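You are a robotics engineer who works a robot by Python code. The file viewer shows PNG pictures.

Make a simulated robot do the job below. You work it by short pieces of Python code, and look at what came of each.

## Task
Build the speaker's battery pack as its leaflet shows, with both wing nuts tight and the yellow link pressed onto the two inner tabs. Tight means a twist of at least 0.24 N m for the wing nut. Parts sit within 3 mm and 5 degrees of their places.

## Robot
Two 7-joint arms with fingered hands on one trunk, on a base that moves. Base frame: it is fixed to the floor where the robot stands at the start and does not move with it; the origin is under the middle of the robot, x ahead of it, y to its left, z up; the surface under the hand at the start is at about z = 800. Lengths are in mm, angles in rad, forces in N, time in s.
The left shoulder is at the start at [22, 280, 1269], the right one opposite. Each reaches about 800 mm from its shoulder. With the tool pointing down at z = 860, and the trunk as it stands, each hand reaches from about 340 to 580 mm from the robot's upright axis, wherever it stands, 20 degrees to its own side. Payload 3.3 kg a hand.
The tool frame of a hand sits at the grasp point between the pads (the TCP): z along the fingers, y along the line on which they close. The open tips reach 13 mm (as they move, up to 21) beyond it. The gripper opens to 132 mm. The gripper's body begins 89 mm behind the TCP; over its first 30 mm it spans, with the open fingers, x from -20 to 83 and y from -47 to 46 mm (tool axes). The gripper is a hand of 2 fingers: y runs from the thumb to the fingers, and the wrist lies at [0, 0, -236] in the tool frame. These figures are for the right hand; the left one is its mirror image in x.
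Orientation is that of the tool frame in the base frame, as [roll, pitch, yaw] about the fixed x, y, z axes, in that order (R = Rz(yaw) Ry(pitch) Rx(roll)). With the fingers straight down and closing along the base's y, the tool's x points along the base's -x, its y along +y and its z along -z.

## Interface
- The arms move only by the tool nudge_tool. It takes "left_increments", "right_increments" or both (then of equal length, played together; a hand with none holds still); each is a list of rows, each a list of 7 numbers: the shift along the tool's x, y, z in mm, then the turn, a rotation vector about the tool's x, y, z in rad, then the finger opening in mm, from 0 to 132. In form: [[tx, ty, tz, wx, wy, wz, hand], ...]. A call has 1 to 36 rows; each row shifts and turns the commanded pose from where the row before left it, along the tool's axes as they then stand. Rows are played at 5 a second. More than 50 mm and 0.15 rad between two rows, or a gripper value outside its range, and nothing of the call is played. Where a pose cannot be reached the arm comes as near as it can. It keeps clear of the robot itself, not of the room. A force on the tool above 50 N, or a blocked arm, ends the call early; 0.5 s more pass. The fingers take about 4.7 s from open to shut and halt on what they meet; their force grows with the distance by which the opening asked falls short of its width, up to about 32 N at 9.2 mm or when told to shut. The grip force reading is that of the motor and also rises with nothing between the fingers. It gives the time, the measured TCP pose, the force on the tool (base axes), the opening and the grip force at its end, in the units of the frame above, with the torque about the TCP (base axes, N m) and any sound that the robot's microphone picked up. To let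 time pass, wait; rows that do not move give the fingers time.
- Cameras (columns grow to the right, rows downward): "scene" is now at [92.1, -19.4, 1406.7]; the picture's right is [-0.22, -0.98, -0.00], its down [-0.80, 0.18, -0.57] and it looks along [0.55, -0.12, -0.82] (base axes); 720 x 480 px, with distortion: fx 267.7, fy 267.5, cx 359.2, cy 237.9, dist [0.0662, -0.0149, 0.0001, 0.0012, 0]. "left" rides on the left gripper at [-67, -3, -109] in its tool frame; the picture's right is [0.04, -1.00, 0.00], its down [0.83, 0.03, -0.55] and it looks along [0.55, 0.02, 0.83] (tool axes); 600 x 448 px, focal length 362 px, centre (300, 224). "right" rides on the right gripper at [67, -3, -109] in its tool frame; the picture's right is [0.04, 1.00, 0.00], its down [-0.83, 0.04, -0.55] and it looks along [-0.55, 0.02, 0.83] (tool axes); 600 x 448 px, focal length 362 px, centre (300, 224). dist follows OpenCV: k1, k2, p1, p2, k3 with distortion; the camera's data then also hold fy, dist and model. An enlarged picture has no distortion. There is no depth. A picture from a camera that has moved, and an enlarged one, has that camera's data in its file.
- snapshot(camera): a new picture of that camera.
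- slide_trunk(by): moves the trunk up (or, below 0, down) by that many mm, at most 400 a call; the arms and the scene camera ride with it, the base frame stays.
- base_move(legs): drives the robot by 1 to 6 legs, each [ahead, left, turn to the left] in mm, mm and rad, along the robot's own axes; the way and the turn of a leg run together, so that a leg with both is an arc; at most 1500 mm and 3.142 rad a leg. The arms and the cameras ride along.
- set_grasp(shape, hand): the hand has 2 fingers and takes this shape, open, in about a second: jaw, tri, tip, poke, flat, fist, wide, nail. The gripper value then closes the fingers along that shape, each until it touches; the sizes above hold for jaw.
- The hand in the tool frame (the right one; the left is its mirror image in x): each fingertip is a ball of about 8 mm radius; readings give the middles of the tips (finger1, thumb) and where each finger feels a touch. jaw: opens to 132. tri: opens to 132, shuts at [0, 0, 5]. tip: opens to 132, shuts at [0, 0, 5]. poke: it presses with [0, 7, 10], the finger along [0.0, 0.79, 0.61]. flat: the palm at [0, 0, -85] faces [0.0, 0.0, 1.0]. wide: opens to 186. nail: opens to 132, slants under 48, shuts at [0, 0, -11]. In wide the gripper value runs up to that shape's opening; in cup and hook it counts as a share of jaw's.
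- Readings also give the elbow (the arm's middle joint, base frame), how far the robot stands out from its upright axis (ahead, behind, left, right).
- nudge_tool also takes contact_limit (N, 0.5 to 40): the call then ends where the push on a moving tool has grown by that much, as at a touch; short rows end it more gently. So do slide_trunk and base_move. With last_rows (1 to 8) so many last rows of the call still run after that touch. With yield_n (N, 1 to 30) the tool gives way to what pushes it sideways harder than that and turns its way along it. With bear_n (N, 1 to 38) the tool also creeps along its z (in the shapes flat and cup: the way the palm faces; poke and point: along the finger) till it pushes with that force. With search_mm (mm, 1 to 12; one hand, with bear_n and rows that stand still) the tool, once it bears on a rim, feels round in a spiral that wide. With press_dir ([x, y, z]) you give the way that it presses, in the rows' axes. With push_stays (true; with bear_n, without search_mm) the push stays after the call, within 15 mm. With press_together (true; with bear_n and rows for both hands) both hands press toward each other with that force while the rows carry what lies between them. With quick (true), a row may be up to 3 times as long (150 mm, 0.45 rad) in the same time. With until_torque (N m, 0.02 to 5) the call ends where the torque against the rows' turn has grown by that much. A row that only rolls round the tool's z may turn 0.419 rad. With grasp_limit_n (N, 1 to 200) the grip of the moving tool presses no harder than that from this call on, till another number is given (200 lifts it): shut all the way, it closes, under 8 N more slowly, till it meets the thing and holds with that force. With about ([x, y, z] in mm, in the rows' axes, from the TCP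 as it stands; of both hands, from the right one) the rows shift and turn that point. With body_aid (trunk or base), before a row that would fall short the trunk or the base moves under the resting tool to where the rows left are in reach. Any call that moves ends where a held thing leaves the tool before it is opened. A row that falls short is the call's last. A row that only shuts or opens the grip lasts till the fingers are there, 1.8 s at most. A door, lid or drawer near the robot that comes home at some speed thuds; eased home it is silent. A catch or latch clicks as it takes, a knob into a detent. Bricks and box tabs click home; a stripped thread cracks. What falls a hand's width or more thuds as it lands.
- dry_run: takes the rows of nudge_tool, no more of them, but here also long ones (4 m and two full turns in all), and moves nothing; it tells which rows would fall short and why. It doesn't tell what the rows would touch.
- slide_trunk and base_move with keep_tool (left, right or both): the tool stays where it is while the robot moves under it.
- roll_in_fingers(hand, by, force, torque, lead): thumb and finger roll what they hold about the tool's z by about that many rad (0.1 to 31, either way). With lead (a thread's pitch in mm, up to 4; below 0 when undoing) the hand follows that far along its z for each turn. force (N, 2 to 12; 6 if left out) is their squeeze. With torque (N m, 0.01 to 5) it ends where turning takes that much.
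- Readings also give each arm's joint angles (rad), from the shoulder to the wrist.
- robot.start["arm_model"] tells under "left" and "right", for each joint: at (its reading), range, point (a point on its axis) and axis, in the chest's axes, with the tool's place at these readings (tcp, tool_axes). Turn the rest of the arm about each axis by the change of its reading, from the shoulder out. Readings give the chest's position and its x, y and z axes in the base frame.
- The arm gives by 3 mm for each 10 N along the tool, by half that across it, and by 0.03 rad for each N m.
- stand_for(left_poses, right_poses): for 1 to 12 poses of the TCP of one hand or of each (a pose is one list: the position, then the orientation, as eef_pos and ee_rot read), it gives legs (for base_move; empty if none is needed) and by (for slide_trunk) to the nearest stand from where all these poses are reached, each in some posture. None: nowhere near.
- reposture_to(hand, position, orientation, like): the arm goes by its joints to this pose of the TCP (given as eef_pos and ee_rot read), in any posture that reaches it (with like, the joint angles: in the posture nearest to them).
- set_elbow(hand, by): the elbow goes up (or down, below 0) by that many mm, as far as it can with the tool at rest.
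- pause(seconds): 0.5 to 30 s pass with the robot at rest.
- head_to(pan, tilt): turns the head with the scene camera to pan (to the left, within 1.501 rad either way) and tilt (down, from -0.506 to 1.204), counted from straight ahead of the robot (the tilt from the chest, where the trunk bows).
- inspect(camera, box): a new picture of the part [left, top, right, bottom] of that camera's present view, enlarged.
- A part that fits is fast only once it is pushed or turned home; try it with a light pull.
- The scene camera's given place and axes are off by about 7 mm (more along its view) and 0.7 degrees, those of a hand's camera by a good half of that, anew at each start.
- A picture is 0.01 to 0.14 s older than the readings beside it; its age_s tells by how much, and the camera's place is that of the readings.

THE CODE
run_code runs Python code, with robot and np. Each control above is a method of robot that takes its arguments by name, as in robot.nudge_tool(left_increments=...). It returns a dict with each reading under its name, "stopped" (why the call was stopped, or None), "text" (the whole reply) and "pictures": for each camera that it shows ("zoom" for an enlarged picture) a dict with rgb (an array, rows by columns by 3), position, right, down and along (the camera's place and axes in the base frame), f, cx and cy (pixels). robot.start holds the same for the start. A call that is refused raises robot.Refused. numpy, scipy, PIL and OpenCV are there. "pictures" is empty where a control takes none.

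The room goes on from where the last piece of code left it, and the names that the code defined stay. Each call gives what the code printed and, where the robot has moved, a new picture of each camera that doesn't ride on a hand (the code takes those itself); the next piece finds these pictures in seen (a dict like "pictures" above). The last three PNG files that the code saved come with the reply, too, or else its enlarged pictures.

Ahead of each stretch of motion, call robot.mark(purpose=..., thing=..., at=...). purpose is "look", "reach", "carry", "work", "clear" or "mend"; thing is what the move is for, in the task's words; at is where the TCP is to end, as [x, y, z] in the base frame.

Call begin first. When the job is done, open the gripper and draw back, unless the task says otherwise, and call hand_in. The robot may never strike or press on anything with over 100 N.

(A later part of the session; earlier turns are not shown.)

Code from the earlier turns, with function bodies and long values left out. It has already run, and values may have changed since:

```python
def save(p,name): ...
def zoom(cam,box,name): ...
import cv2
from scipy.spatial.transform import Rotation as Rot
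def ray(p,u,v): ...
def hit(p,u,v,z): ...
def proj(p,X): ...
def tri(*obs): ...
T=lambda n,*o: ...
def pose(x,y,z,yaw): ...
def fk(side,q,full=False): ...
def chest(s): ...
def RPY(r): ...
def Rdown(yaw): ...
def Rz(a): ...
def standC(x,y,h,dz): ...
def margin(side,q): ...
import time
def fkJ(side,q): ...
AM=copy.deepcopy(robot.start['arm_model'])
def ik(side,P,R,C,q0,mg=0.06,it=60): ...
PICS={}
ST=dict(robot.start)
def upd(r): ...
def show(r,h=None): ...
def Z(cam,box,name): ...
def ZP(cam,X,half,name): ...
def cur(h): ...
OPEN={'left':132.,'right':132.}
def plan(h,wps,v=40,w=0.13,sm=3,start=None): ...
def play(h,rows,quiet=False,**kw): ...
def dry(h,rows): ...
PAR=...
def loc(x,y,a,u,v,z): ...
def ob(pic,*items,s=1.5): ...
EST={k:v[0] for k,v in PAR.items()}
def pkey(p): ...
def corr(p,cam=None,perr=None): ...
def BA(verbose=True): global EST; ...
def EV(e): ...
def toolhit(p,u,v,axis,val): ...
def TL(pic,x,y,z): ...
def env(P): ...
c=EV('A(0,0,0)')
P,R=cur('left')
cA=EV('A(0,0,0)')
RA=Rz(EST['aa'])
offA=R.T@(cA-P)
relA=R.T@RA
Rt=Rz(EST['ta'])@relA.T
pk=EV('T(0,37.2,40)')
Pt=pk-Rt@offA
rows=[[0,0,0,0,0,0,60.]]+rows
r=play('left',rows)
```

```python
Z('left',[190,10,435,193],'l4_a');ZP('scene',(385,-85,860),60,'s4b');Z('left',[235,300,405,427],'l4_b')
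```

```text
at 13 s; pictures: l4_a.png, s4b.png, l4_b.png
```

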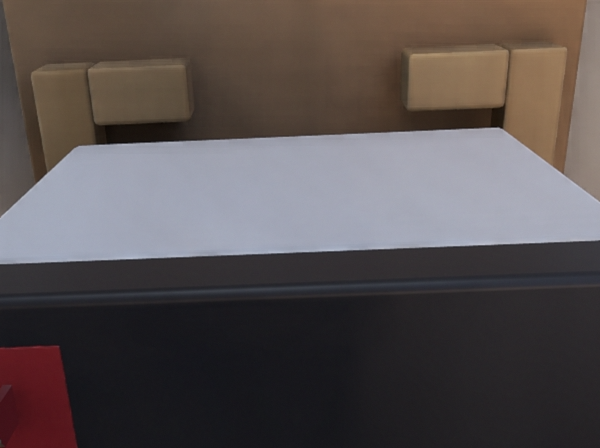

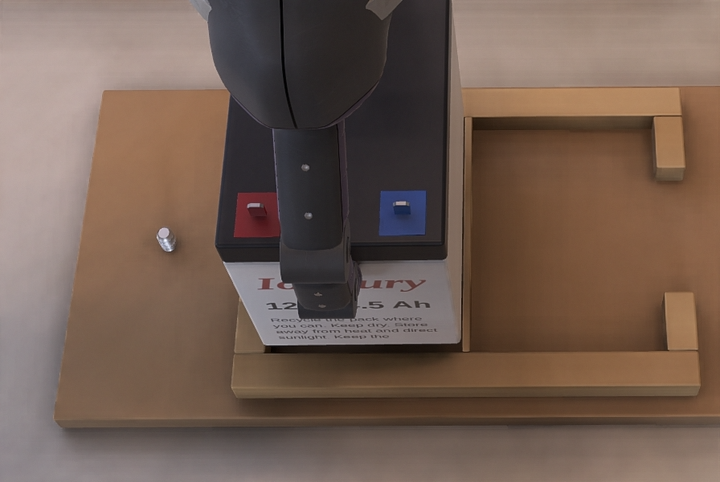

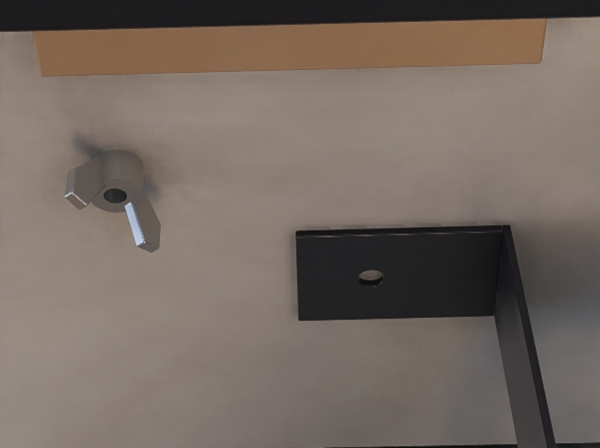

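```python
def body(name,x,y,z,a,s=10,sr=.05):
    PAR.update({name+'_x':(x,s),name+'_y':(y,s),name+'_z':(z,s),name+'_rx':(0,sr),name+'_ry':(0,sr),name+'_a':(a,.2)})
_env1=env
def env(P):
    E=_env1(P);cache={}
    def H(n,u,v,w):
        if n not in cache: cache[n]=cv2.Rodrigues(np.array([0,0,P[n+'_a']],float))[0]@cv2.Rodrigues(np.array([P[n+'_rx'],P[n+'_ry'],0],float))[0]
        return np.array([P[n+'_x'],P[n+'_y'],P[n+'_z']])+cache[n]@np.array([u,v,w])
    E['H']=H;return E
def inT(X): return Rz(-EST['ta'])@(np.array(X)-EV('T(0,0,0)'))
body('h1',407,-83,841,-.223)
ob('L3',('A(-BL,BW,0)',219,67.5),('A(BL,BW,0)',389,60),('A(tu,tv,th)',185,187),('A(tu,-tv,th)',212,301),('T(bw,bl,bh)',567,80),('T(0,sd,sh)',568.5,215),s=1)
ob('L3',('A(-BL,BW,BH)',150,139),('A(BL,BW,BH)',472,124),('A(BL,-BW,BH)',433.5,304),('A(-BL,-BW,BH)',198,311),s=1.5)
ob('L4',("H('h1',tu,tv,th)",186.5,183.5),("H('h1',tu,-tv,th)",213.5,299),s=1)
ob('L4',("H('h1',-BL,BW,BH)",153.5,135),("H('h1',BL,BW,BH)",473.5,122),("H('h1',BL,-BW,BH)",434.5,303.5),("H('h1',-BL,-BW,BH)",199.5,310),s=1.5)
ob('l4_a',("H('h1',-BL,BW,0)",78,146),("H('h1',BL,BW,0)",501,127.5),('T(-pd,pe,rh)',94,125),('T(pd,pe,rh)',505,106),('T(-si,pe,rh)',190,121),('T(si,pe,rh)',407,111),('T(-ro,po,rh)',31,71),('T(ro,po,rh)',567,46),s=2)
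ob('l4_b',('T(-bw,-bl,bh)',41,76),('T(bw,-bl,bh)',542,63),('W(n1x,n1y,nh)',115,196),('S(-sd,0,1.5)',370.5,280),('S(-SF,-SW,1.5)',299,321),('S(-SF,SW,0)',296,231),s=2)
ob('s4b',("H('h1',-BL,BW,0)",262,345),("H('h1',-BL,-BW,0)",461,343),("H('h1',tu,tv,th)",255,205),("H('h1',tu,-tv,th)",401,203.5),('T(0,sd,sh)',163.5,233),('T(-bw,bl,bh)',54,420),('T(bw,bl,bh)',103,90),('T(-ro,po,rh)',231,389),('T(-ro,-po,rh)',701,386),('T(-pd,0,rh)',466.5,352),('T(pd,0,rh)',468,117),('T(ro,-po,rh)',680,87))
def BAq(*names):
    import io,contextlib
    b=io.StringIO()
    with contextlib.redirect_stdout(b): BA()
    L=b.getvalue().split('\n');D=eval(L[0]);print({k:v for k,v in D.items() if any(k==n or k.startswith(n+'_') for n in names)});print('\n'.join(L[1:]))
BA()
print('bottom centre in tray',inT(EV("H('h1',0,0,0)")),'dyaw',EST['h1_a']-EST['ta'])
for u,v in[(-1,1),(1,1),(1,-1),(-1,-1)]:print(inT(EV(f"H('h1',{u}*BL,{v}*BW,0)")))
```

```text
{'zt': (799.0, 1.6), 'tx': (401.3, 0.4), 'ty': (-118.3, 0.3), 'ta': (-0.224, 0.001), 'bl': (149.8, 0.2), 'bw': (64.9, 0.1), 'bh': (11.5, 0.4), 'rh': (25.3, 0.4), 'pd': (45.7, 0.2), 'ro': (58.0, 0.2), 'pe': (73.0, 0.2), 'po': (84.0, 0.2), 'si': (24.4, 0.1), 'sd': (115.4, 0.2), 'sh': (23.7, 0.5), 'BL': (44.4, 0.1), 'BW': (34.5, 0.1), 'BH': (100.8, 0.4), 'Bc': (89.0, 5.0), 'ax': (474.1, 0.4), 'ay': (141.0, 0.4), 'aa': (-1.572, 0.003), 'bx': (615.5, 0.9), 'by': (-338.4, 0.5), 'ba': (-0.051, 0.006), 'sx': (480.6, 0.6), 'sy': (-397.3, 0.3), 'sa': (-0.217, 0.002), 'SW': (21.9, 0.1), 'SL': (76.1, 0.3), 'SH': (104.1, 0.6), 'SF': (138.3, 0.3), 'n1x': (307.4, 0.6), 'n1y': (-303.8, 0.6), 'n2x': (677.2, 1.5), 'n2y': (-447.3, 0.8), 'nh': (9.7, 0.7), 'jx': (9.9, 0.5), 'jy': (70.5, 0.4), 'jz': (-17.0, 1.7), 'ky': (57.4, 0.4), 'kz': (-49.4, 1.6), 'kx': (11.8, 0.6), 'tu':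 (-35.4, 0.2), 'tv': (22.1, 0.1), 'th': (107.9, 0.5), 'h1_x': (406.9, 0.4), 'h1_y': (-81.9, 0.4), 'h1_z': (840.1, 1.7), 'h1_rx': (-0.014, 0.003), 'h1_ry': (-0.002, 0.004), 'h1_a': (-0.224, 0.004)}
scene [-5.  -0.4 -8. ] [11.1 -2.7 11.6] +- [1.4 1.6 1.5] [2.3 2.1 1.4]
left [-3.9  0.2 -2.1] [4.9 1.5 4.8] +- [0.4 0.9 1.3] [1.4 1.5 1.3]
right [-0.9 -1.9  0.8] [0.4 3.  2.6] +- [0.5 1.  1.4] [2.1 1.8 1.6]
rms 0.5397856822826336
   L1 TL('L1',-kx,-ky-.3,kz) [1.2 2.7]
   L3 A(BL,BW,0) [3.8 0.2]
   R1 TL('R1',kx,-ky,kz) [-1.   3.1]
   R1 TL('R1',kx,ky,kz) [-0.5 -2.5]
   l2_tray T(si,po,bh) [-2.5 -0.5]
   s2_hand TL('s2_hand',jx,-jy-.5,jz) [-0.6 -2.6]
bottom centre in tray [-2.618 36.703 41.163] dyaw -0.0005279525905881599
[-47.012  71.254  40.606]
[41.814 71.208 40.748]
[41.777  2.152 41.72 ]
[-47.049   2.198  41.577]
at 13 s; pictures: none, as the robot has not moved
```

```python
def attach(h,n):
    P,R=cur(h);Rb=Rz(EST[n+'_a'])@Rot.from_rotvec([EST[n+'_rx'],EST[n+'_ry'],0]).as_matrix();c=EV(f"H('{n}',0,0,0)")
    return R.T@(c-P),R.T@Rb
def tcp_for(att,c,Rb):
    R=Rb@att[1].T;return np.array(c)-R@att[0],R
def held(h,att):
    P,R=cur(h);return inT(P+R@att[0]),Rot.from_matrix(Rz(-EST['ta'])@R@att[1]).as_rotvec()
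attA=attach('left','h1')
p,R=tcp_for(attA,EV('T(0,37.25,29)'),Rz(EST['ta']))
rows,_=plan('left',[dict(p=p,R=R)],v=7,sm=1)
r=play('left',rows);e,a=held('left',attA);print(e,a)
if abs(e[0])<.7 and abs(e[1]-37.25)<.7:
    p,R=tcp_for(attA,EV('T(0,37.25,7)'),Rz(EST['ta']))
    rows,_=plan('left',[dict(p=p,R=R)],v=3,sm=1)
    r=play('left',rows,contact_limit=7);print(held('left',attA))
Z('left',[190,10,435,193],'l5_a');ZP('scene',(385,-85,860),60,'s5b')
```

```text
t 13.8 stopped: None
left eef_pos=[407.7, -82.1, 917.2] ee_rot=[3.133, 0.007, -1.79] contact_force=[-0.1, 0.3, -15.2] ft_torque=[0.01, 0.0, 0.02] gripper_width=80.4 finger_force=31.8 fingertips=[[0.2, 48.6, 5.2], [-0.2, -51.9, 5.7]] joint angles=[1.696, -0.253, -1.925, 1.48, -1.206, 0.15, -0.051]
  + left_touch [[-0.4, 44.0, 5.4], [-0.9, -46.1, 4.0]]
  + left joints allow a turn about the tool's z of [0.698, -3.142]
[-0.638 36.83  29.258] [-0.008  0.001  0.004]
t 15.1 stopped: stopped in row 4 (left hand): the force on the tool changed by as much as was asked; the commanded pose now lies on the row's line, as far along as the tool got
left eef_pos=[409.4, -81.7, 914.0] ee_rot=[-3.14, 0.018, -1.79] contact_force=[-0.3, 1.4, -15.1] ft_torque=[-0.02, -0.06, 0.01] gripper_width=80.4 finger_force=32.1 fingertips=[[0.2, 48.6, 5.2], [-0.2, -51.9, 5.7]] joint angles=[1.691, -0.262, -1.932, 1.478, -1.208, 0.136, -0.045]
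  + left_touch [[-0.2, 43.7, 4.3], [0.2, -46.2, 4.1]]
  + left joints allow a turn about the tool's z of [0.698, -3.142]
  + stopped in row 4 (left hand) the force on the tool changed by as much as was asked; the commanded pose now lies on the row's line, as far along as the tool got
(array([ 1.832, 38.58 , 26.082]), array([ 0.003, -0.009,  0.003]))
at 15 s; pictures: scene, l5_a.png, s5b.png
```

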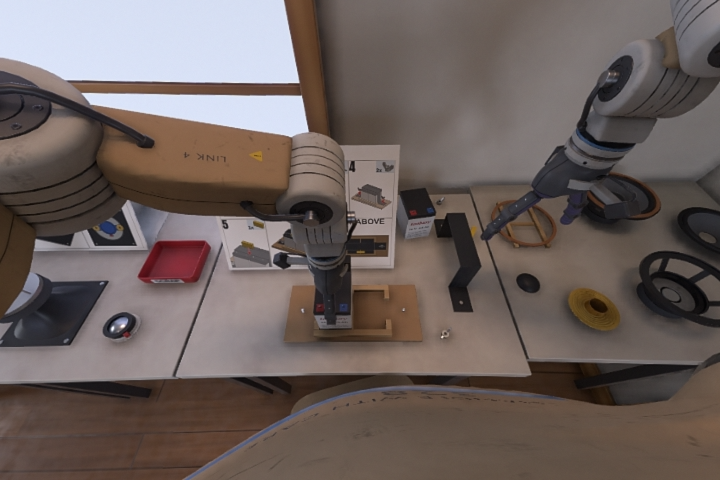

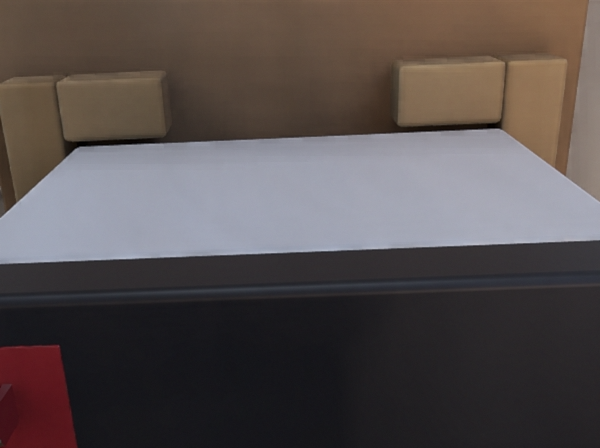

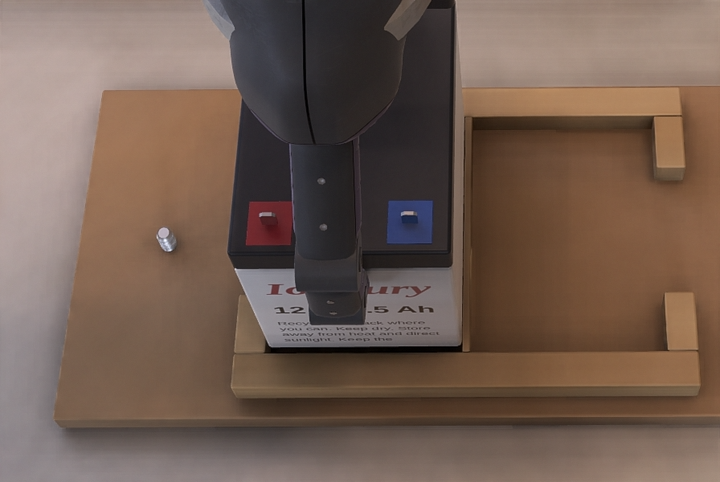

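```python
def rel(h,dp,n=1,rot=(0,0,0),g=None,frame='tray'):
    P,R=cur(h);F=Rz(EST['ta']) if frame=='tray' else np.eye(3)
    dpw=F@np.array(dp,float)/n;w=R.T@(F@np.array(rot,float))/n;rows=[]
    for i in range(n):
        rows.append([*map(float,R.T@dpw),*map(float,w),float(OPEN[h] if g is None else g)]);R=R@Rot.from_rotvec(w).as_matrix()
    return rows
r=play('left',rel('left',[-1.3,0,0]));print(held('left',attA))
Z('left',[190,10,435,193],'l5_a');ZP('scene',(385,-85,860),60,'s5b')
```

```text
t 16.4 stopped: None
left eef_pos=[407.1, -81.8, 912.9] ee_rot=[3.136, 0.019, -1.792] contact_force=[0.9, -0.5, -15.2] ft_torque=[-0.03, -0.09, 0.0] gripper_width=80.3 finger_force=32.2 fingertips=[[0.2, 48.6, 5.2], [-0.2, -51.9, 5.7]] joint angles=[1.689, -0.26, -1.932, 1.482, -1.208, 0.138, -0.045]
  + left_touch [[0.6, 44.1, 4.9], [-0.2, -46.6, 4.6]]
  + left joints allow a turn about the tool's z of [0.873, -3.142]
(array([-1.025, 38.055, 24.97 ]), array([ 0.004, -0.002,  0.001]))
at 16 s; pictures: scene, l5_a.png, s5b.png
```

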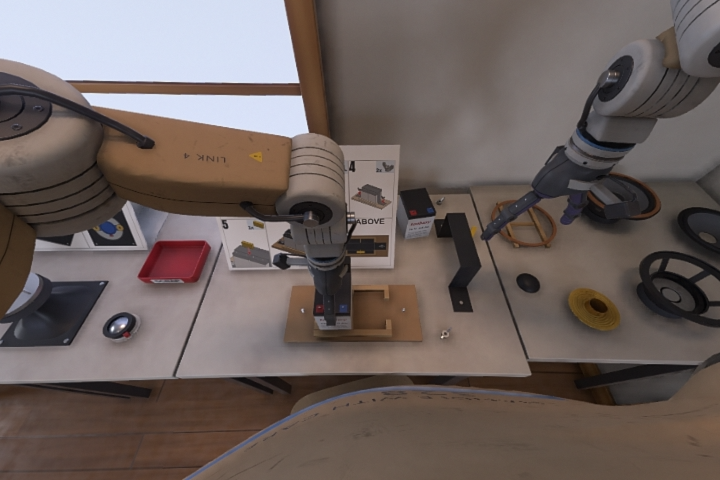

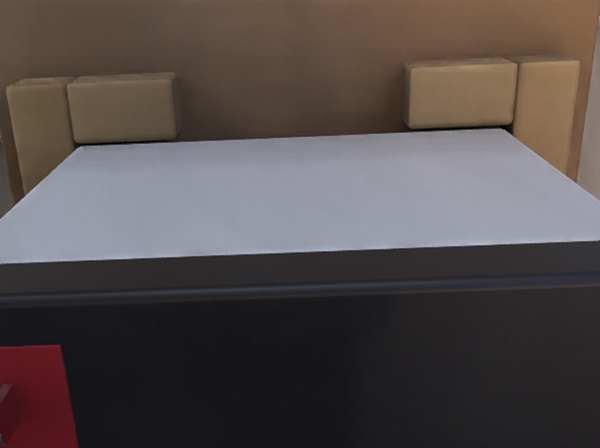

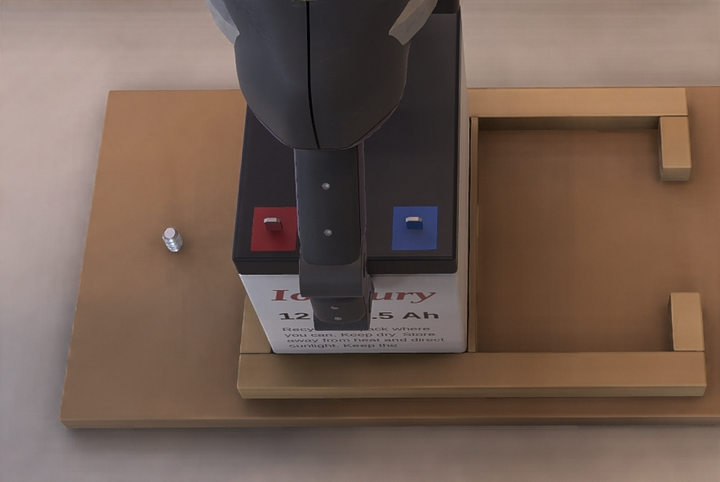

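```python
r=play('left',rel('left',[0.4,0,-18],n=6),contact_limit=10);print(held('left',attA))
Z('left',[190,10,435,193],'l5_a');Z('scene',[280,270,400,350],'s5b')
```

```text
t 18.4 stopped: stopped in row 6 (left hand): the force on the tool changed by as much as was asked; the commanded pose now lies on the row's line, as far along as the tool got
left eef_pos=[408.3, -81.8, 901.1] ee_rot=[3.133, 0.018, -1.793] contact_force=[0.5, -0.5, -12.8] ft_torque=[0.0, 0.03, 0.01] gripper_width=80.4 finger_force=31.6 fingertips=[[0.2, 48.6, 5.2], [-0.2, -51.9, 5.7]] joint angles=[1.66, -0.269, -1.957, 1.45, -1.192, 0.126, -0.065]
  + left_touch [[0.0, 43.1, 4.6], [0.3, -46.1, 4.0]]
  + left joints allow a turn about the tool's z of [0.524, -3.142]
  + stopped in row 6 (left hand) the force on the tool changed by as much as was asked; the commanded pose now lies on the row's line, as far along as the tool got
(array([-0.121, 38.231, 13.165]), array([0.003, 0.001, 0.001]))
at 18 s; pictures: scene, l5_a.png, s5b.png
```

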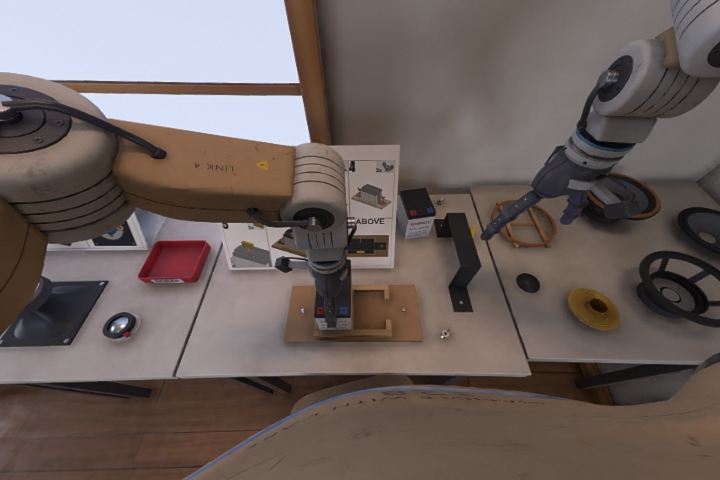

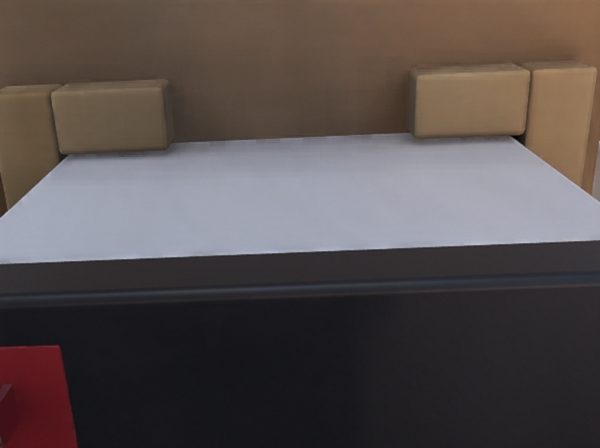

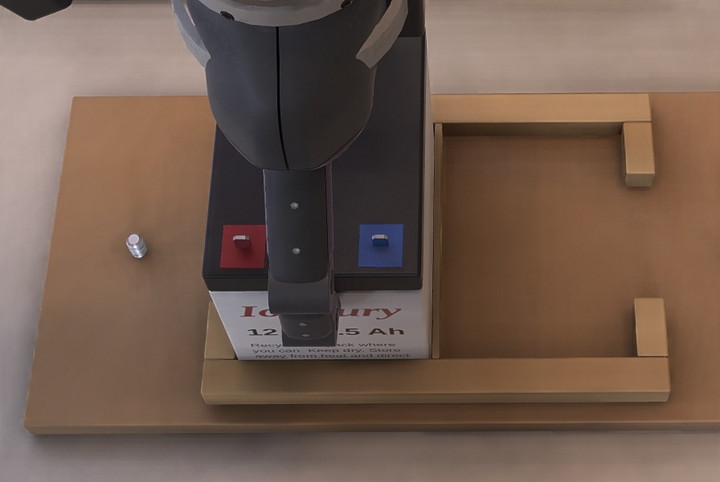

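```python
P,R=cur('left')
robot.mark(purpose='clear',thing='left battery',at=[390,200,1020])
rows=rel('left',[0,0,-2.5],g=60)+[[0,0,0,0,0,0,108.]];OPEN['left']=108.
rr,_=plan('left',[dict(p=P+[0,2,55],v=25),dict(p=[390,200,1020],R=Rdown(-1.9))])
r=play('left',rows+rr)
Z('scene',[280,270,400,350],'s6');Z('scene',[380,130,500,250],'s6b')
Cn=chest(ST)
c=EV('B(0,0,0)');Rb=Rdown(EST['ba']-np.pi/2)
q0=np.array(ST['right_joint angles'])
for tgt in ([c[0],c[1],975],[520,-390,1020]):
    q1,e=ik('right',tgt,Rb,Cn,np.array([1.9,.4,-2.1,1.3,-1.1,.4,-.6]),mg=.1);print(q1,e)
    for s in np.linspace(0,1,9):
        p,r_,J,pts=fkJ('right',q0+s*(q1-q0));print((Cn[1]@p+Cn[0]).round(),inT(Cn[1]@p+Cn[0]).round(),(Cn[1]@r_)[:,2].round(2),(Cn[1]@pts[3]+Cn[0]).round())
```

```text
t 23.2 stopped: None
left eef_pos=[387.1, 201.1, 1014.8] ee_rot=[-3.135, -0.005, -1.899] contact_force=[0.4, 0.9, 0.5] ft_torque=[-0.01, 0.0, 0.0] gripper_width=108.1 finger_force=0.2 fingertips=[[-0.3, 62.9, 4.9], [-0.5, -62.9, 4.9]] joint angles=[2.121, 0.756, -2.046, 2.337, -1.234, 0.209, -0.374]
  + left joints allow a turn about the tool's z of [2.618, -3.316]
[ 1.787  0.123 -2.345  0.769 -1.151  0.67  -0.808] 0.1538556842005119
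[ 398. -432. 1038.] [  67. -307.  239.] [ 0. -0. -1.] [ 254. -545. 1442.]
[ 408. -519. 1041.] [  96. -389.  242.] [ 0.11  0.13 -0.99] [ 182. -603. 1408.]
[ 396. -551.  997.] [  91. -423.  198.] [ 0.17  0.32 -0.93] [ 140. -637. 1337.]
[ 395. -515.  932.] [  82. -389.  133.] [ 0.18  0.53 -0.83] [ 144. -644. 1254.]
[ 409. -434.  879.] [  77. -306.   80.] [ 0.09  0.69 -0.72] [ 191. -623. 1188.]
[ 427. -349.  853.] [  76. -219.   54.] [-0.08  0.73 -0.68] [ 264. -578. 1161.]
[ 455. -301.  849.] [  93. -166.   50.] [-0.23  0.62 -0.75] [ 338. -516. 1180.]
[ 516. -304.  877.] [ 153. -156.   78.] [-0.23  0.35 -0.91] [ 389. -444. 1236.]
[ 615. -338.  975.] [ 258. -167.  176.] [ 0.  0. -1.] [ 403. -369. 1312.]
[ 2.029  0.6   -2.14   1.58  -1.261  0.363 -0.588] 0.2857855356932975
[ 398. -432. 1038.] [  67. -307.  239.] [ 0. -0. -1.] [ 254. -545. 1442.]
[ 401. -509. 1054.] [  86. -381.  255.] [ 0.11  0.06 -0.99] [ 181. -594. 1425.]
[ 390. -536. 1034.] [  82. -410.  235.] [ 0.18  0.2  -0.96] [ 134. -627. 1373.]
[ 392. -512.  997.] [  79. -386.  198.] [ 0.21  0.37 -0.91] [ 125. -643. 1307.]
[ 409. -453.  967.] [  82. -325.  168.] [ 0.16  0.52 -0.84] [ 157. -642. 1252.]
[ 429. -385.  954.] [  86. -254.  155.] [ 0.05  0.59 -0.8 ] [ 216. -623. 1226.]
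[ 447. -341.  955.] [  94. -207.  156.] [-0.06  0.53 -0.85] [ 281. -591. 1241.]
[ 475. -341.  971.] [ 121. -201.  172.] [-0.09  0.32 -0.94] [ 331. -548. 1293.]
[ 520. -390. 1020.] [ 176. -239.  221.] [ 0.  0. -1.] [ 348. -498. 1369.]
at 23 s; pictures: scene, s6.png, s6b.png
```

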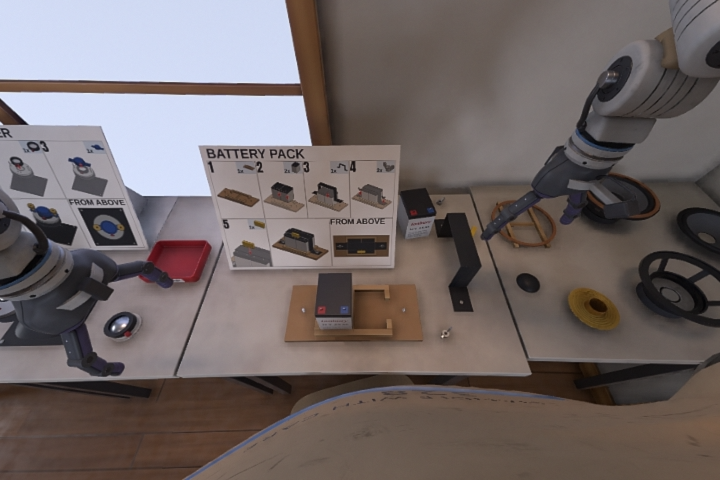

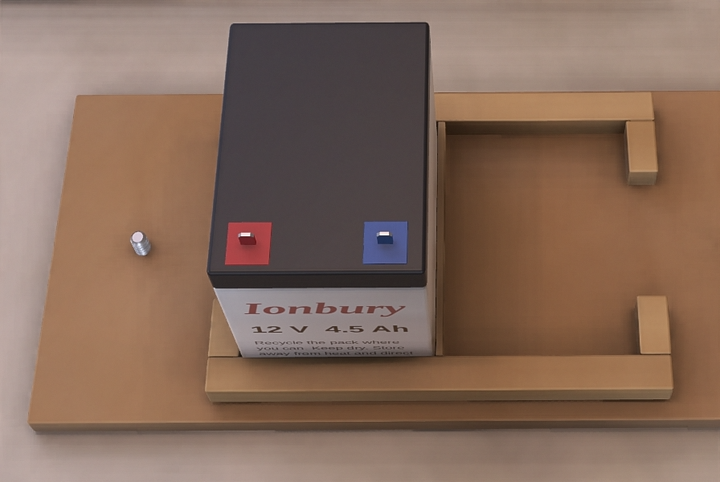

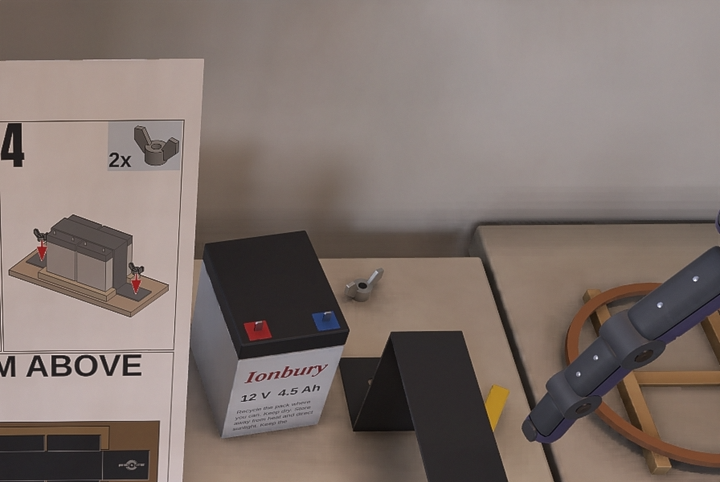

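```python
def lowest(q0,q1):
    out=[]
    for s in np.linspace(0,1,21):
        p,r_,J,pts=fkJ('right',q0+s*(q1-q0));p=Cn[1]@p+Cn[0];r_=Cn[1]@r_
        tips=[p+r_@np.array([0,y,13]) for y in(-83,83)];out.append([p[2],min(t[2] for t in tips),max(inT(t)[1] for t in tips),max(inT(t)[0] for t in tips)])
    out=np.array(out);return out[:,0].min().round(),out[:,1].min().round(),out[:,2].max().round(),out[:,3].max().round()
for tgt in ([490,-400,1050],[500,-380,1060],[470,-400,1040],[520,-380,1060]):
  for s0 in ([1.9,.4,-2.1,1.3,-1.1,.4,-.6],[2.4,.6,-2.45,1.6,-1.,.5,-.6],[1.7,.6,-1.7,1.6,-1.3,.2,-.6]):
    q1,e=ik('right',tgt,Rb,Cn,np.array(s0),mg=.1);print(tgt,q1.round(2),round(e,1),lowest(q0,q1))
print(tri((corr(PICS['z2']),484,19),(corr(PICS['s6b']),204,58)),inT(tri((corr(PICS['z2']),484,19),(corr(PICS['s6b']),204,58))[0]))
```

```text
[490, -400, 1050] [ 2.13  0.7  -2.11  1.74 -1.34  0.38 -0.54] 0.0 (np.float64(981.0), np.float64(931.0), np.float64(-185.0), np.float64(231.0))
[490, -400, 1050] [ 2.31  0.59 -2.44  1.79 -1.04  0.48 -0.45] 0.3 (np.float64(985.0), np.float64(927.0), np.float64(-143.0), np.float64(231.0))
[490, -400, 1050] [ 2.12  0.7  -2.09  1.74 -1.35  0.37 -0.54] 0.0 (np.float64(981.0), np.float64(931.0), np.float64(-187.0), np.float64(231.0))
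[500, -380, 1060] [ 2.13  0.62 -2.09  1.69 -1.34  0.41 -0.52] 0.0 (np.float64(984.0), np.float64(931.0), np.float64(-168.0), np.float64(236.0))
[500, -380, 1060] [ 2.3   0.53 -2.41  1.74 -1.05  0.53 -0.42] 0.2 (np.float64(990.0), np.float64(929.0), np.float64(-129.0), np.float64(236.0))
[500, -380, 1060] [ 2.12  0.62 -2.08  1.69 -1.35  0.41 -0.52] 0.0 (np.float64(984.0), np.float64(932.0), np.float64(-169.0), np.float64(236.0))
[470, -400, 1040] [ 2.12  0.75 -2.09  1.86 -1.33  0.33 -0.47] 0.1 (np.float64(983.0), np.float64(935.0), np.float64(-189.0), np.float64(211.0))
[470, -400, 1040] [ 2.31  0.64 -2.43  1.9  -1.04  0.42 -0.4 ] 0.0 (np.float64(987.0), np.float64(931.0), np.float64(-145.0), np.float64(211.0))
[470, -400, 1040] [ 2.11  0.76 -2.07  1.86 -1.35  0.32 -0.48] 0.0 (np.float64(983.0), np.float64(935.0), np.float64(-191.0), np.float64(211.0))
[520, -380, 1060] [ 2.11  0.57 -2.12  1.56 -1.33  0.44 -0.59] 0.0 (np.float64(975.0), np.float64(920.0), np.float64(-164.0), np.float64(256.0))
[520, -380, 1060] [ 2.27  0.48 -2.42  1.63 -1.04  0.57 -0.47] 0.2 (np.float64(981.0), np.float64(919.0), np.float64(-127.0), np.float64(255.0))
[520, -380, 1060] [ 2.1   0.57 -2.1   1.56 -1.35  0.43 -0.6 ] 0.0 (np.float64(975.0), np.float64(921.0), np.float64(-166.0), np.float64(256.0))
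(array([ 641.546, -278.948, 1061.296]), [0.2, 0.2]) [ 269.929 -103.318  262.331]
at 23 s; pictures: none, as the robot has not moved
```

```python
tgt=[470,-400,1066]
q1,e=ik('right',tgt,Rb,Cn,np.array([2.15,.7,-2.12,1.8,-1.25,.4,-.5]),mg=.1);print(q1,e,lowest(q0,q1))
robot.mark(purpose='reach',thing='right battery',at=[c[0],c[1],888])
r=upd(robot.reposture_to(hand='right',position=tgt,orientation=[np.pi,0,EST['ba']-np.pi/2],like=[float(x) for x in q1]));show(r,'right')
rows,_=plan('right',[dict(p=[585,-350,1000]),dict(p=[c[0],c[1],955],R=Rb)],v=35)
dry('right',rows)
rows2,_=plan('right',[dict(p=[585,-350,1000]),dict(p=[c[0],c[1],955],R=Rb),dict(p=[c[0],c[1],885])],v=35)
dry('right',rows2)
Z('right',None,'R2')
```

```text
[ 2.218  0.729 -2.137  1.853 -1.331  0.411 -0.479] 0.018328489885208608 (np.float64(997.0), np.float64(946.0), np.float64(-182.0), np.float64(211.0))
Traceback (most recent call last):
  File "code30", line 5, in <module>
    r=upd(robot.reposture_to(hand='right',position=tgt,orientation=[np.pi,0,EST['ba']-np.pi/2],like=[float(x) for x in q1]));show(r,'right')
          ~~~~~~~~~~~~~~~~~~^^^^^^^^^^^^^^^^^^^^^^^^^^^^^^^^^^^^^^^^^^^^^^^^^^^^^^^^^^^^^^^^^^^^^^^^^^^^^^^^^^^^^^^^^^^^^^^
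Refused: it found no way there; nothing moved
at 23 s; pictures: scene
```

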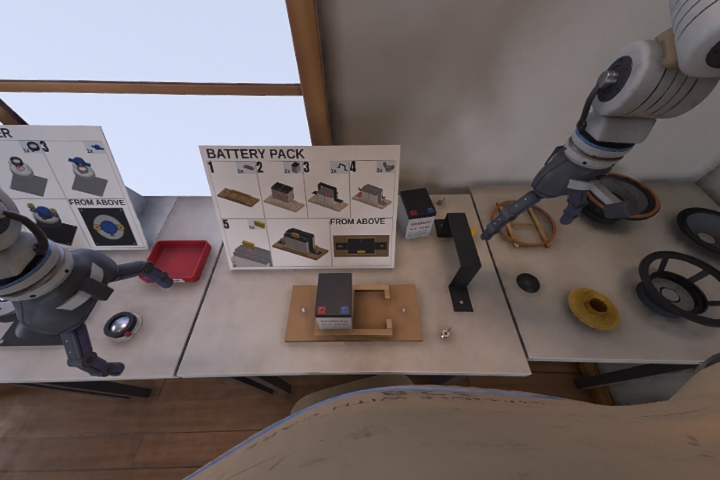

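```python
def longrows(h,poses,g=None,start=None):
    P,R=cur(h) if start is None else start;rows=[]
    for p,r_ in poses:
        p=np.array(p,float);rows.append([*map(float,R.T@(p-P)),*map(float,Rot.from_matrix(R.T@r_).as_rotvec()),float(OPEN[h] if g is None else g)]);P,R=p,r_
    return rows
Rp=Rdown(EST['ta']-np.pi/2)
dry('right',longrows('right',[([585,-350,1000],Rb),([c[0],c[1],955],Rb),([c[0],c[1],885],Rb)]))
dry('right',longrows('right',[(EV('T(30,-170,140)'),Rp),(EV('T(0,-37,140)'),Rp),(EV('T(0,-37,100)'),Rp)]))
print(ST['chest position'],ST['right_joint angles'])
```

```text
3 rows: right hand would fall short: row 1, 2, 3 (row 1: joint 1, 2 at its end (1 is at the shoulder); short by 68.0 mm and 0.489 rad; another posture of the arm reaches the last pose; with body_aid the robot looks for a place from which the rows are in reach)
right fingertips at the last pose, as now bent (base frame): [[541.0, -334.0, 881.0], [689.0, -342.0, 882.0]]
3 rows: right hand would fall short: row 1, 2, 3 (row 1: joint 1, 2 at its end (1 is at the shoulder); short by 34.0 mm and 0.262 rad; another posture of the arm reaches the last pose; with body_aid the robot looks for a place from which the rows are in reach)
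right fingertips at the last pose, as now bent (base frame): [[320.0, -138.0, 894.0], [464.0, -171.0, 895.0]]
[96.8, -75.5, 1271.2] [-0.567, 2.379, 0.45, 2.224, -0.935, 0.34, 1.18]
at 23 s; pictures: scene
```

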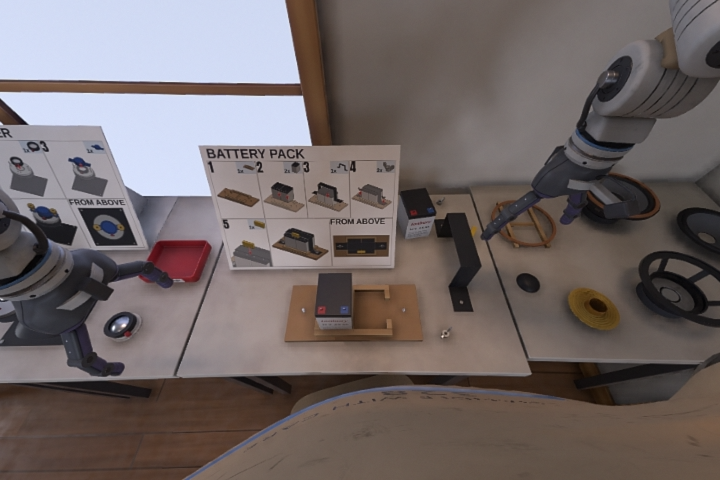

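```python
q0=np.array(ST['right_joint angles']);Cn=chest(ST)
def devi(q0,q1):
    ps=np.array([Cn[1]@fkJ('right',q0+s*(q1-q0))[0]+Cn[0] for s in np.linspace(0,1,21)])
    return np.linalg.norm(ps-np.linspace(ps[0],ps[-1],21),axis=1).max().round()
for tgt in ([470,-400,1066],[470,-400,1110],[440,-400,1090],[410,-420,1060],[410,-400,1100],[440,-440,1080]):
  for s0 in ([1.7,.6,-1.7,1.6,-1.3,.2,-.6],[2.2,.7,-2.15,1.8,-1.25,.4,-.5],[2.5,.6,-2.45,1.8,-1.,.5,-.6]):
    q1,e=ik('right',tgt,Rb,Cn,np.array(s0),mg=.05);print(tgt,q1.round(2),round(e,1),[float(x) for x in lowest(q0,q1)],devi(q0,q1))
```

```text
[470, -400, 1066] [ 2.16  0.75 -2.05  1.84 -1.4   0.38 -0.49] 0.0 [996.0, 948.0, -192.0, 211.0] 112.0
[470, -400, 1066] [ 2.23  0.72 -2.16  1.86 -1.31  0.42 -0.47] 0.0 [997.0, 946.0, -179.0, 211.0] 107.0
[470, -400, 1066] [ 2.4   0.62 -2.46  1.89 -1.04  0.5  -0.4 ] 0.2 [1001.0, 942.0, -140.0, 211.0] 133.0
[470, -400, 1110] [ 2.31  0.7  -2.12  1.8  -1.42  0.52 -0.53] 0.0 [1015.0, 963.0, -185.0, 211.0] 107.0
[470, -400, 1110] [ 2.33  0.69 -2.15  1.81 -1.39  0.53 -0.52] 0.1 [1015.0, 962.0, -181.0, 211.0] 106.0
[470, -400, 1110] [ 2.5   0.59 -2.46  1.85 -1.1   0.62 -0.45] 0.1 [1018.0, 958.0, -143.0, 211.0] 135.0
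[440, -400, 1090] [ 2.29  0.8  -2.06  1.99 -1.41  0.45 -0.41] 0.0 [1017.0, 968.0, -191.0, 182.0] 103.0
[440, -400, 1090] [ 2.33  0.78 -2.13  2.   -1.37  0.46 -0.4 ] 0.1 [1018.0, 967.0, -185.0, 182.0] 101.0
[440, -400, 1090] [ 2.51  0.67 -2.44  2.02 -1.09  0.53 -0.35] 0.2 [1020.0, 963.0, -146.0, 182.0] 127.0
[410, -420, 1060] [ 2.25  0.94 -2.07  2.15 -1.41  0.35 -0.38] 0.0 [1009.0, 965.0, -215.0, 157.0] 102.0
[410, -420, 1060] [ 2.31  0.91 -2.16  2.15 -1.35  0.36 -0.37] 0.2 [1009.0, 964.0, -205.0, 157.0] 100.0
[410, -420, 1060] [ 2.52  0.79 -2.5   2.17 -1.09  0.41 -0.34] 0.0 [1011.0, 958.0, -164.0, 157.0] 121.0
[410, -400, 1100] [ 2.37  0.85 -2.07  2.14 -1.41  0.49 -0.32] 0.0 [1031.0, 982.0, -192.0, 153.0] 96.0
[410, -400, 1100] [ 2.39  0.85 -2.09  2.14 -1.4   0.49 -0.32] 0.3 [1031.0, 982.0, -189.0, 153.0] 95.0
[410, -400, 1100] [ 2.6   0.73 -2.43  2.16 -1.12  0.54 -0.29] 0.0 [1032.0, 977.0, -152.0, 153.0] 121.0
[440, -440, 1080] [ 2.32  0.88 -2.16  1.95 -1.41  0.42 -0.55] 0.0 [1007.0, 962.0, -221.0, 191.0] 105.0
[440, -440, 1080] [ 2.34  0.87 -2.2   1.96 -1.39  0.43 -0.55] 0.3 [1007.0, 961.0, -217.0, 191.0] 104.0
[440, -440, 1080] [ 2.52  0.76 -2.52  1.99 -1.13  0.5  -0.5 ] 0.0 [1007.0, 954.0, -176.0, 191.0] 126.0
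at 23 s; pictures: none, as the robot has not moved
```

```python
robot.mark(purpose='reach',thing='right battery',at=[c[0],c[1],888])
for tgt in ([440,-400,1085],[410,-400,1095],[400,-420,1120]):
    q1,e=ik('right',tgt,Rb,Cn,np.array([2.35,.75,-2.25,2.,-1.25,.45,-.4]),mg=.1)
    try:
        r=upd(robot.reposture_to(hand='right',position=tgt,orientation=[np.pi,0,EST['ba']-np.pi/2],like=[float(x) for x in q1]));print(tgt,q1);show(r,'right');break
    except robot.Refused as ex: print(tgt,q1,ex)
dry('right',longrows('right',[([585,-350,1000],Rb),([c[0],c[1],955],Rb),([c[0],c[1],885],Rb)]))
Z('right',None,'R2')
```

```text
[440, -400, 1085] [ 2.383  0.755 -2.239  2.011 -1.269  0.472 -0.383] it found no way there; nothing moved
[410, -400, 1095] [ 2.454  0.816 -2.212  2.151 -1.298  0.493 -0.305] it found no way there; nothing moved
[400, -420, 1120] [ 2.567  0.863 -2.246  2.146 -1.366  0.566 -0.389] it found no way there; nothing moved
3 rows: right hand would fall short: row 1, 2, 3 (row 1: joint 1, 2 at its end (1 is at the shoulder); short by 68.0 mm and 0.489 rad; another posture of the arm reaches the last pose; with body_aid the robot looks for a place from which the rows are in reach)
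right fingertips at the last pose, as now bent (base frame): [[541.0, -334.0, 881.0], [689.0, -342.0, 882.0]]
at 23 s; pictures: scene, R2.png
```

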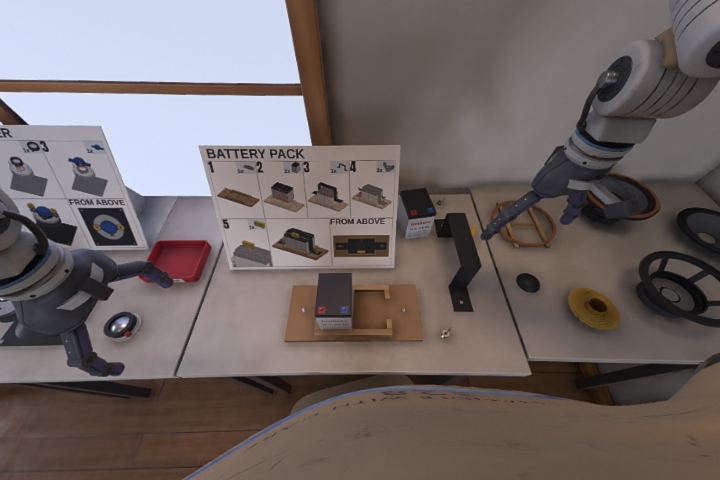

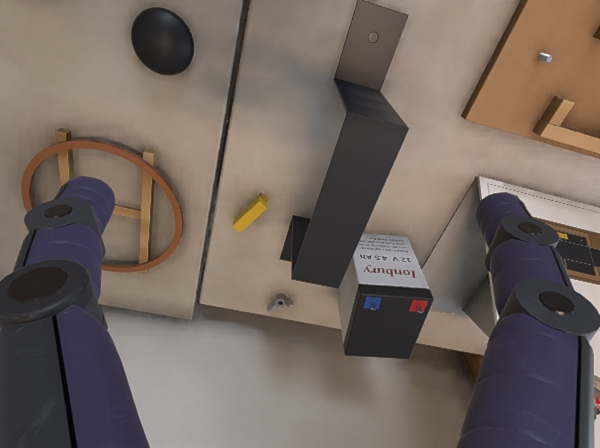

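```python
rng=np.random.default_rng(0);rg=AM['right']['_rg']
for nm,tg,RR in (('bat',[c[0],c[1],955],Rb),('tray',EV('T(0,-37,120)'),Rp),('way',[470,-400,1066],Rb)):
    sols=[]
    for i in range(150):
        q,e=ik('right',tg,RR,Cn,rng.uniform(rg[:,0],rg[:,1]),mg=.03)
        if e<1 and not any(np.abs(q-s).max()<.3 for s in sols): sols.append(q)
    print(nm)
    for q in sols: print('  ',q.round(2),(Cn[1]@fkJ('right',q)[3][3]+Cn[0]).round())
help(robot.reposture_to)
```

```text
bat
   [ 1.62  0.03 -2.13  0.38 -1.39  0.53 -1.13] [ 405. -339. 1269.]
   [ 0.9  -0.04  0.05  1.08 -0.15 -1.98 -2.95] [ 358. -344. 1112.]
   [ 0.92  0.   -0.17  1.05  0.35 -1.98  2.97] [ 360. -350. 1115.]
   [ 1.81 -0.18  2.52  0.87  0.93  0.72  0.79] [ 401. -319. 1314.]
   [ 1.77  0.12 -2.42  0.82 -1.03  0.69 -0.71] [ 403. -370. 1307.]
   [ 1.68 -0.16  2.21  0.6   1.28  0.56  1.13] [ 405. -330. 1284.]
   [1.52 0.07 2.52 0.07 1.38 0.94 1.36] [ 401. -389. 1233.]
   [ 1.52 -0.13 -2.53  0.06 -1.38  0.95 -1.2 ] [ 398. -300. 1232.]
   [ 1.12 -0.04 -0.43  0.64  1.23 -1.97  2.22] [ 384. -331. 1165.]
   [ 1.45 -0.17  0.38  0.06  1.38 -1.17  1.94] [ 403. -315. 1260.]
   [ 1.11 -0.02  0.42  0.65 -1.23 -1.97 -2.07] [ 385. -358. 1163.]
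tray
   [ 1.58  0.08 -1.77  1.84 -1.37 -0.05  0.4 ] [ 406. -349. 1266.]
   [ 1.8   0.01 -2.05  1.88 -1.05  0.07  0.49] [ 400. -330. 1323.]
   [ 1.98 -0.11 -2.29  1.92 -0.74  0.15  0.59] [ 385. -300. 1366.]
   [ 2.12 -0.26 -2.5   1.94 -0.43  0.2   0.7 ] [ 362. -262. 1396.]
way
   [-0.73  2.54  0.66  1.9  -1.02  0.51 -0.4 ] [ 298. -505. 1441.]
   [ 2.44 -0.29  2.54  1.92  0.71  0.57  0.15] [ 315. -285. 1472.]
   [ 2.14  0.76 -2.01  1.84 -1.43  0.37 -0.5 ] [ 314. -534. 1384.]
   [-0.9   2.42  0.97  1.86 -1.3   0.42 -0.47] [ 309. -527. 1403.]
   [ 2.34  0.66 -2.35  1.88 -1.15  0.47 -0.43] [ 302. -516. 1425.]
Help on function call in module __main__:

call(**given)
at 23 s; pictures: none, as the robot has not moved
```

```python
robot.mark(purpose='reach',thing='right battery',at=[c[0],c[1],888])
done=False
for tgt,yaw in (([460,-400,1075],-2.4),([440,-400,1085],np.pi),([420,-450,1070],np.pi),([400,-432,1045],np.pi),([420,-500,1090],np.pi),([440,-420,1150],np.pi)):
  for s0 in ([2.2,.8,-2.1,2.,-1.35,.4,.8],[2.45,.7,-2.4,2.,-1.1,.5,.8]):
    q1,e=ik('right',tgt,Rdown(yaw),Cn,np.array(s0),mg=.12);lw=lowest(q0,q1)
    if e>1 or lw[1]<940: print('skip',tgt,e,lw);continue
    try:
        t0=time.time()
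        r=upd(robot.reposture_to(hand='right',position=tgt,orientation=[np.pi,0,yaw],like=[float(x) for x in q1]));print(tgt,q1);show(r,'right');done=True;break
    except robot.Refused as ex: print(tgt,q1,ex,time.time()-t0)
  if done:break
```

```text
[460, -400, 1075] [ 2.258  0.746 -2.137  1.902 -1.341  0.429  0.325] it found no way there; nothing moved 1.116220235824585
[460, -400, 1075] [ 2.433  0.64  -2.444  1.936 -1.07   0.509  0.389] it found no way there; nothing moved 0.9743831157684326
[440, -400, 1085] [ 2.323  0.783 -2.142  2.003 -1.346  0.452  1.123] it found no way there; nothing moved 1.0532841682434082
[440, -400, 1085] [ 2.461  0.706 -2.371  2.023 -1.153  0.501  1.158] it found no way there; nothing moved 1.096571922302246
[420, -450, 1070] [ 2.412  0.931 -2.289  2.058 -1.346  0.402  0.999]
t 28.8 stopped: None
right eef_pos=[420.0, -450.3, 1070.5] ee_rot=[-3.137, 0.001, -3.141] contact_force=[-0.4, -0.1, 0.5] ft_torque=[0.02, -0.03, 0.01] gripper_width=132.0 finger_force=0.0 fingertips=[[-0.1, 73.6, 5.2], [0.3, -73.6, 4.7]] joint angles=[2.381, 0.955, -2.211, 2.079, -1.403, 0.394, 1.011]
at 29 s; pictures: scene
```

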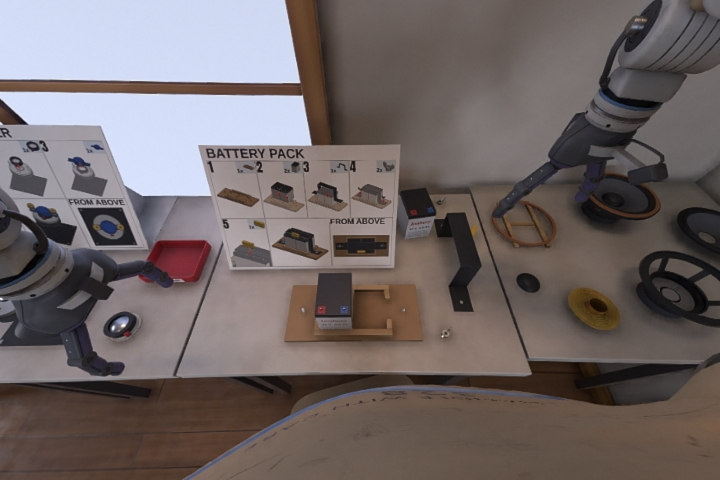

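```python
Z('right',None,'R3')
robot.mark(purpose='reach',thing='right battery',at=[c[0],c[1],886])
rows,_=plan('right',[dict(p=[590,-356,995],R=Rb,g=120),dict(p=[c[0],c[1],945],v=20,g=116)],v=35,w=.14)
t=robot.dry_run(right_increments=rows+[[0,0,30,0,0,0,110.]]*2);print(t['text'])
if t['text'].startswith('every'):
    r=play('right',rows)
    Z('right',None,'R4');Z('scene',[370,130,510,250],'s7')
```

```text
every row is in reach
right fingertips at the last pose, as now bent (base frame): [[541.0, -334.0, 880.0], [689.0, -341.0, 879.0]]
t 33.4 stopped: None
right eef_pos=[614.2, -337.5, 944.6] ee_rot=[-3.141, 0.004, -1.624] contact_force=[0.4, 0.9, 0.0] ft_torque=[-0.03, -0.02, -0.01] gripper_width=115.7 finger_force=0.0 fingertips=[[-0.3, 66.0, 4.8], [0.6, -67.3, 4.2]] joint angles=[1.723, 0.159, -2.243, 0.789, -1.169, 0.546, -0.82]
  + right joints allow a turn about the tool's z of [4.189, -2.443]
at 33 s; pictures: scene, R3.png, R4.png, s7.png
```

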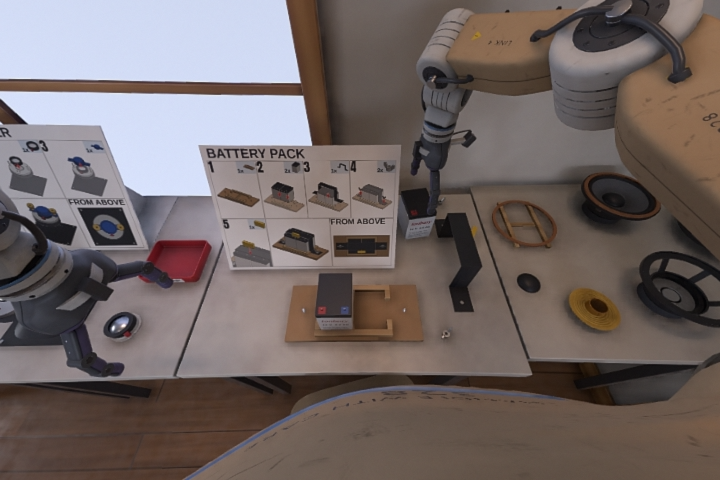

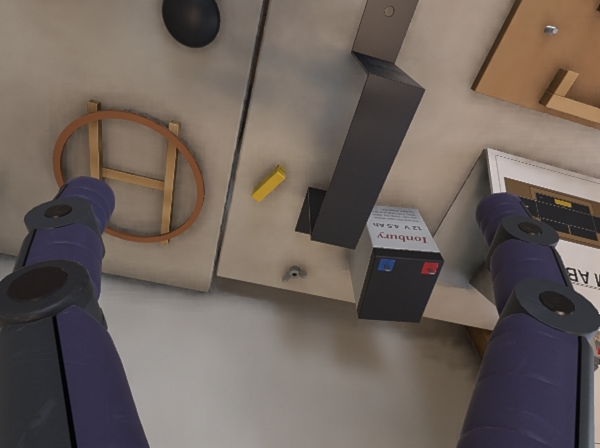

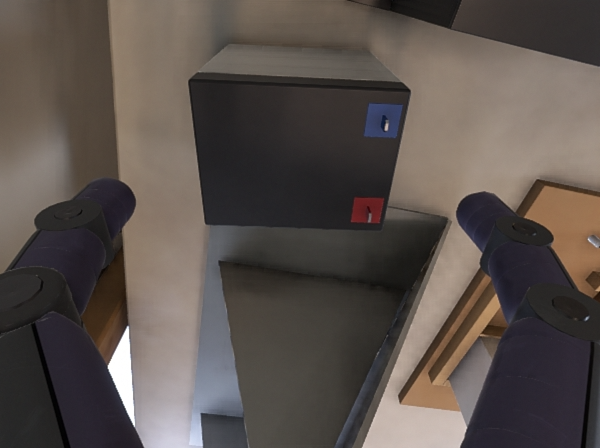

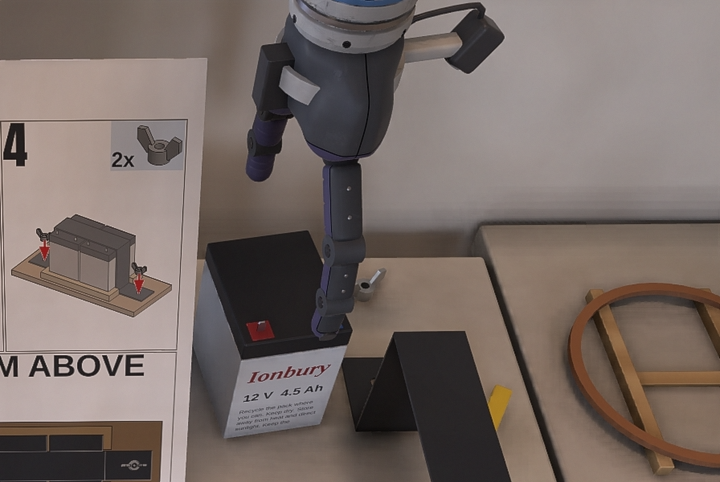

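```python
Z('right',[170,35,440,237],'r4_bat')
ob('R4',('B(BL,-BW,BH)',188,81),('B(-BL,-BW,BH)',411.5,91),('B(-BL,BW,BH)',381.5,230.5),('B(BL,BW,BH)',204.5,225),('B(BL,-BW,0)',229,43.5),('T(bw,-bl,bh)',545,185),('T(bw,bl,bh)',403,404),('T(0,-sd,sh)',596,243),s=1.2)
ob('R3',('W(n2x,n2y,nh)',295,274),('S(-sd,0,1.5)',390,11.5),('T(0,-sd,sh)',554,30.5),('S(-SL,SW,SH)',425,90),('S(SL,SW,SH)',356,249),('S(SL,-SW,SH)',310.5,239.5),('T(bw,-bl,bh)',476,92),s=1)
ob('s6b',('W(n2x,n2y,nh)',362,285),('B(tu,tv,th)',258,323),('B(tu,-tv,th)',327.5,314),('S(SL,SW,SH)',392,331),('S(SL,-SW,SH)',462,331),('B(-BL,BW,0)',222,438),('B(-BL,-BW,0)',319,424))
BAq('bx','by','ba','zt','tx','ty','ta','n2x','n2y')
print(proj(corr(PICS['r4_bat']),[EV('B(tu,tv,th)'),EV('B(tu,-tv,th)')]))
```

```text
{'zt': (799.2, 1.6), 'tx': (401.2, 0.3), 'ty': (-118.2, 0.3), 'ta': (-0.224, 0.001), 'bx': (614.9, 0.5), 'by': (-338.2, 0.4), 'ba': (-0.056, 0.004), 'n2x': (676.6, 1.1), 'n2y': (-446.9, 0.7)}
scene [-4.8 -0.3 -7.9] [11.1 -2.8 12.1] +- [1.3 1.5 1.5] [2.1 1.9 1.3]
left [-3.8  0.2 -2.1] [4.6 1.1 4.9] +- [0.4 0.9 1.3] [1.4 1.4 1.3]
right [-1.2 -1.9  0.7] [0.4 4.2 3.6] +- [0.4 1.  1.4] [1.6 1.6 1.5]
rms 0.6041477612136412
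   L1 TL('L1',-kx,-ky-.3,kz) [1.2 2.6]
   L3 A(BL,BW,0) [3.9 0.2]
   R1 TL('R1',kx,-ky,kz) [-0.8  3.6]
   R1 TL('R1',kx,ky,kz) [-0.3 -2.4]
   R4 T(bw,bl,bh) [-3.2 -0.3]
   R4 T(0,-sd,sh) [4.8 2.3]
   s2_hand TL('s2_hand',jx,-jy-.5,jz) [-0.6 -2.6]

[[443.213 404.115]
 [479.873 200.24 ]]
at 33 s; pictures: r4_bat.png
```

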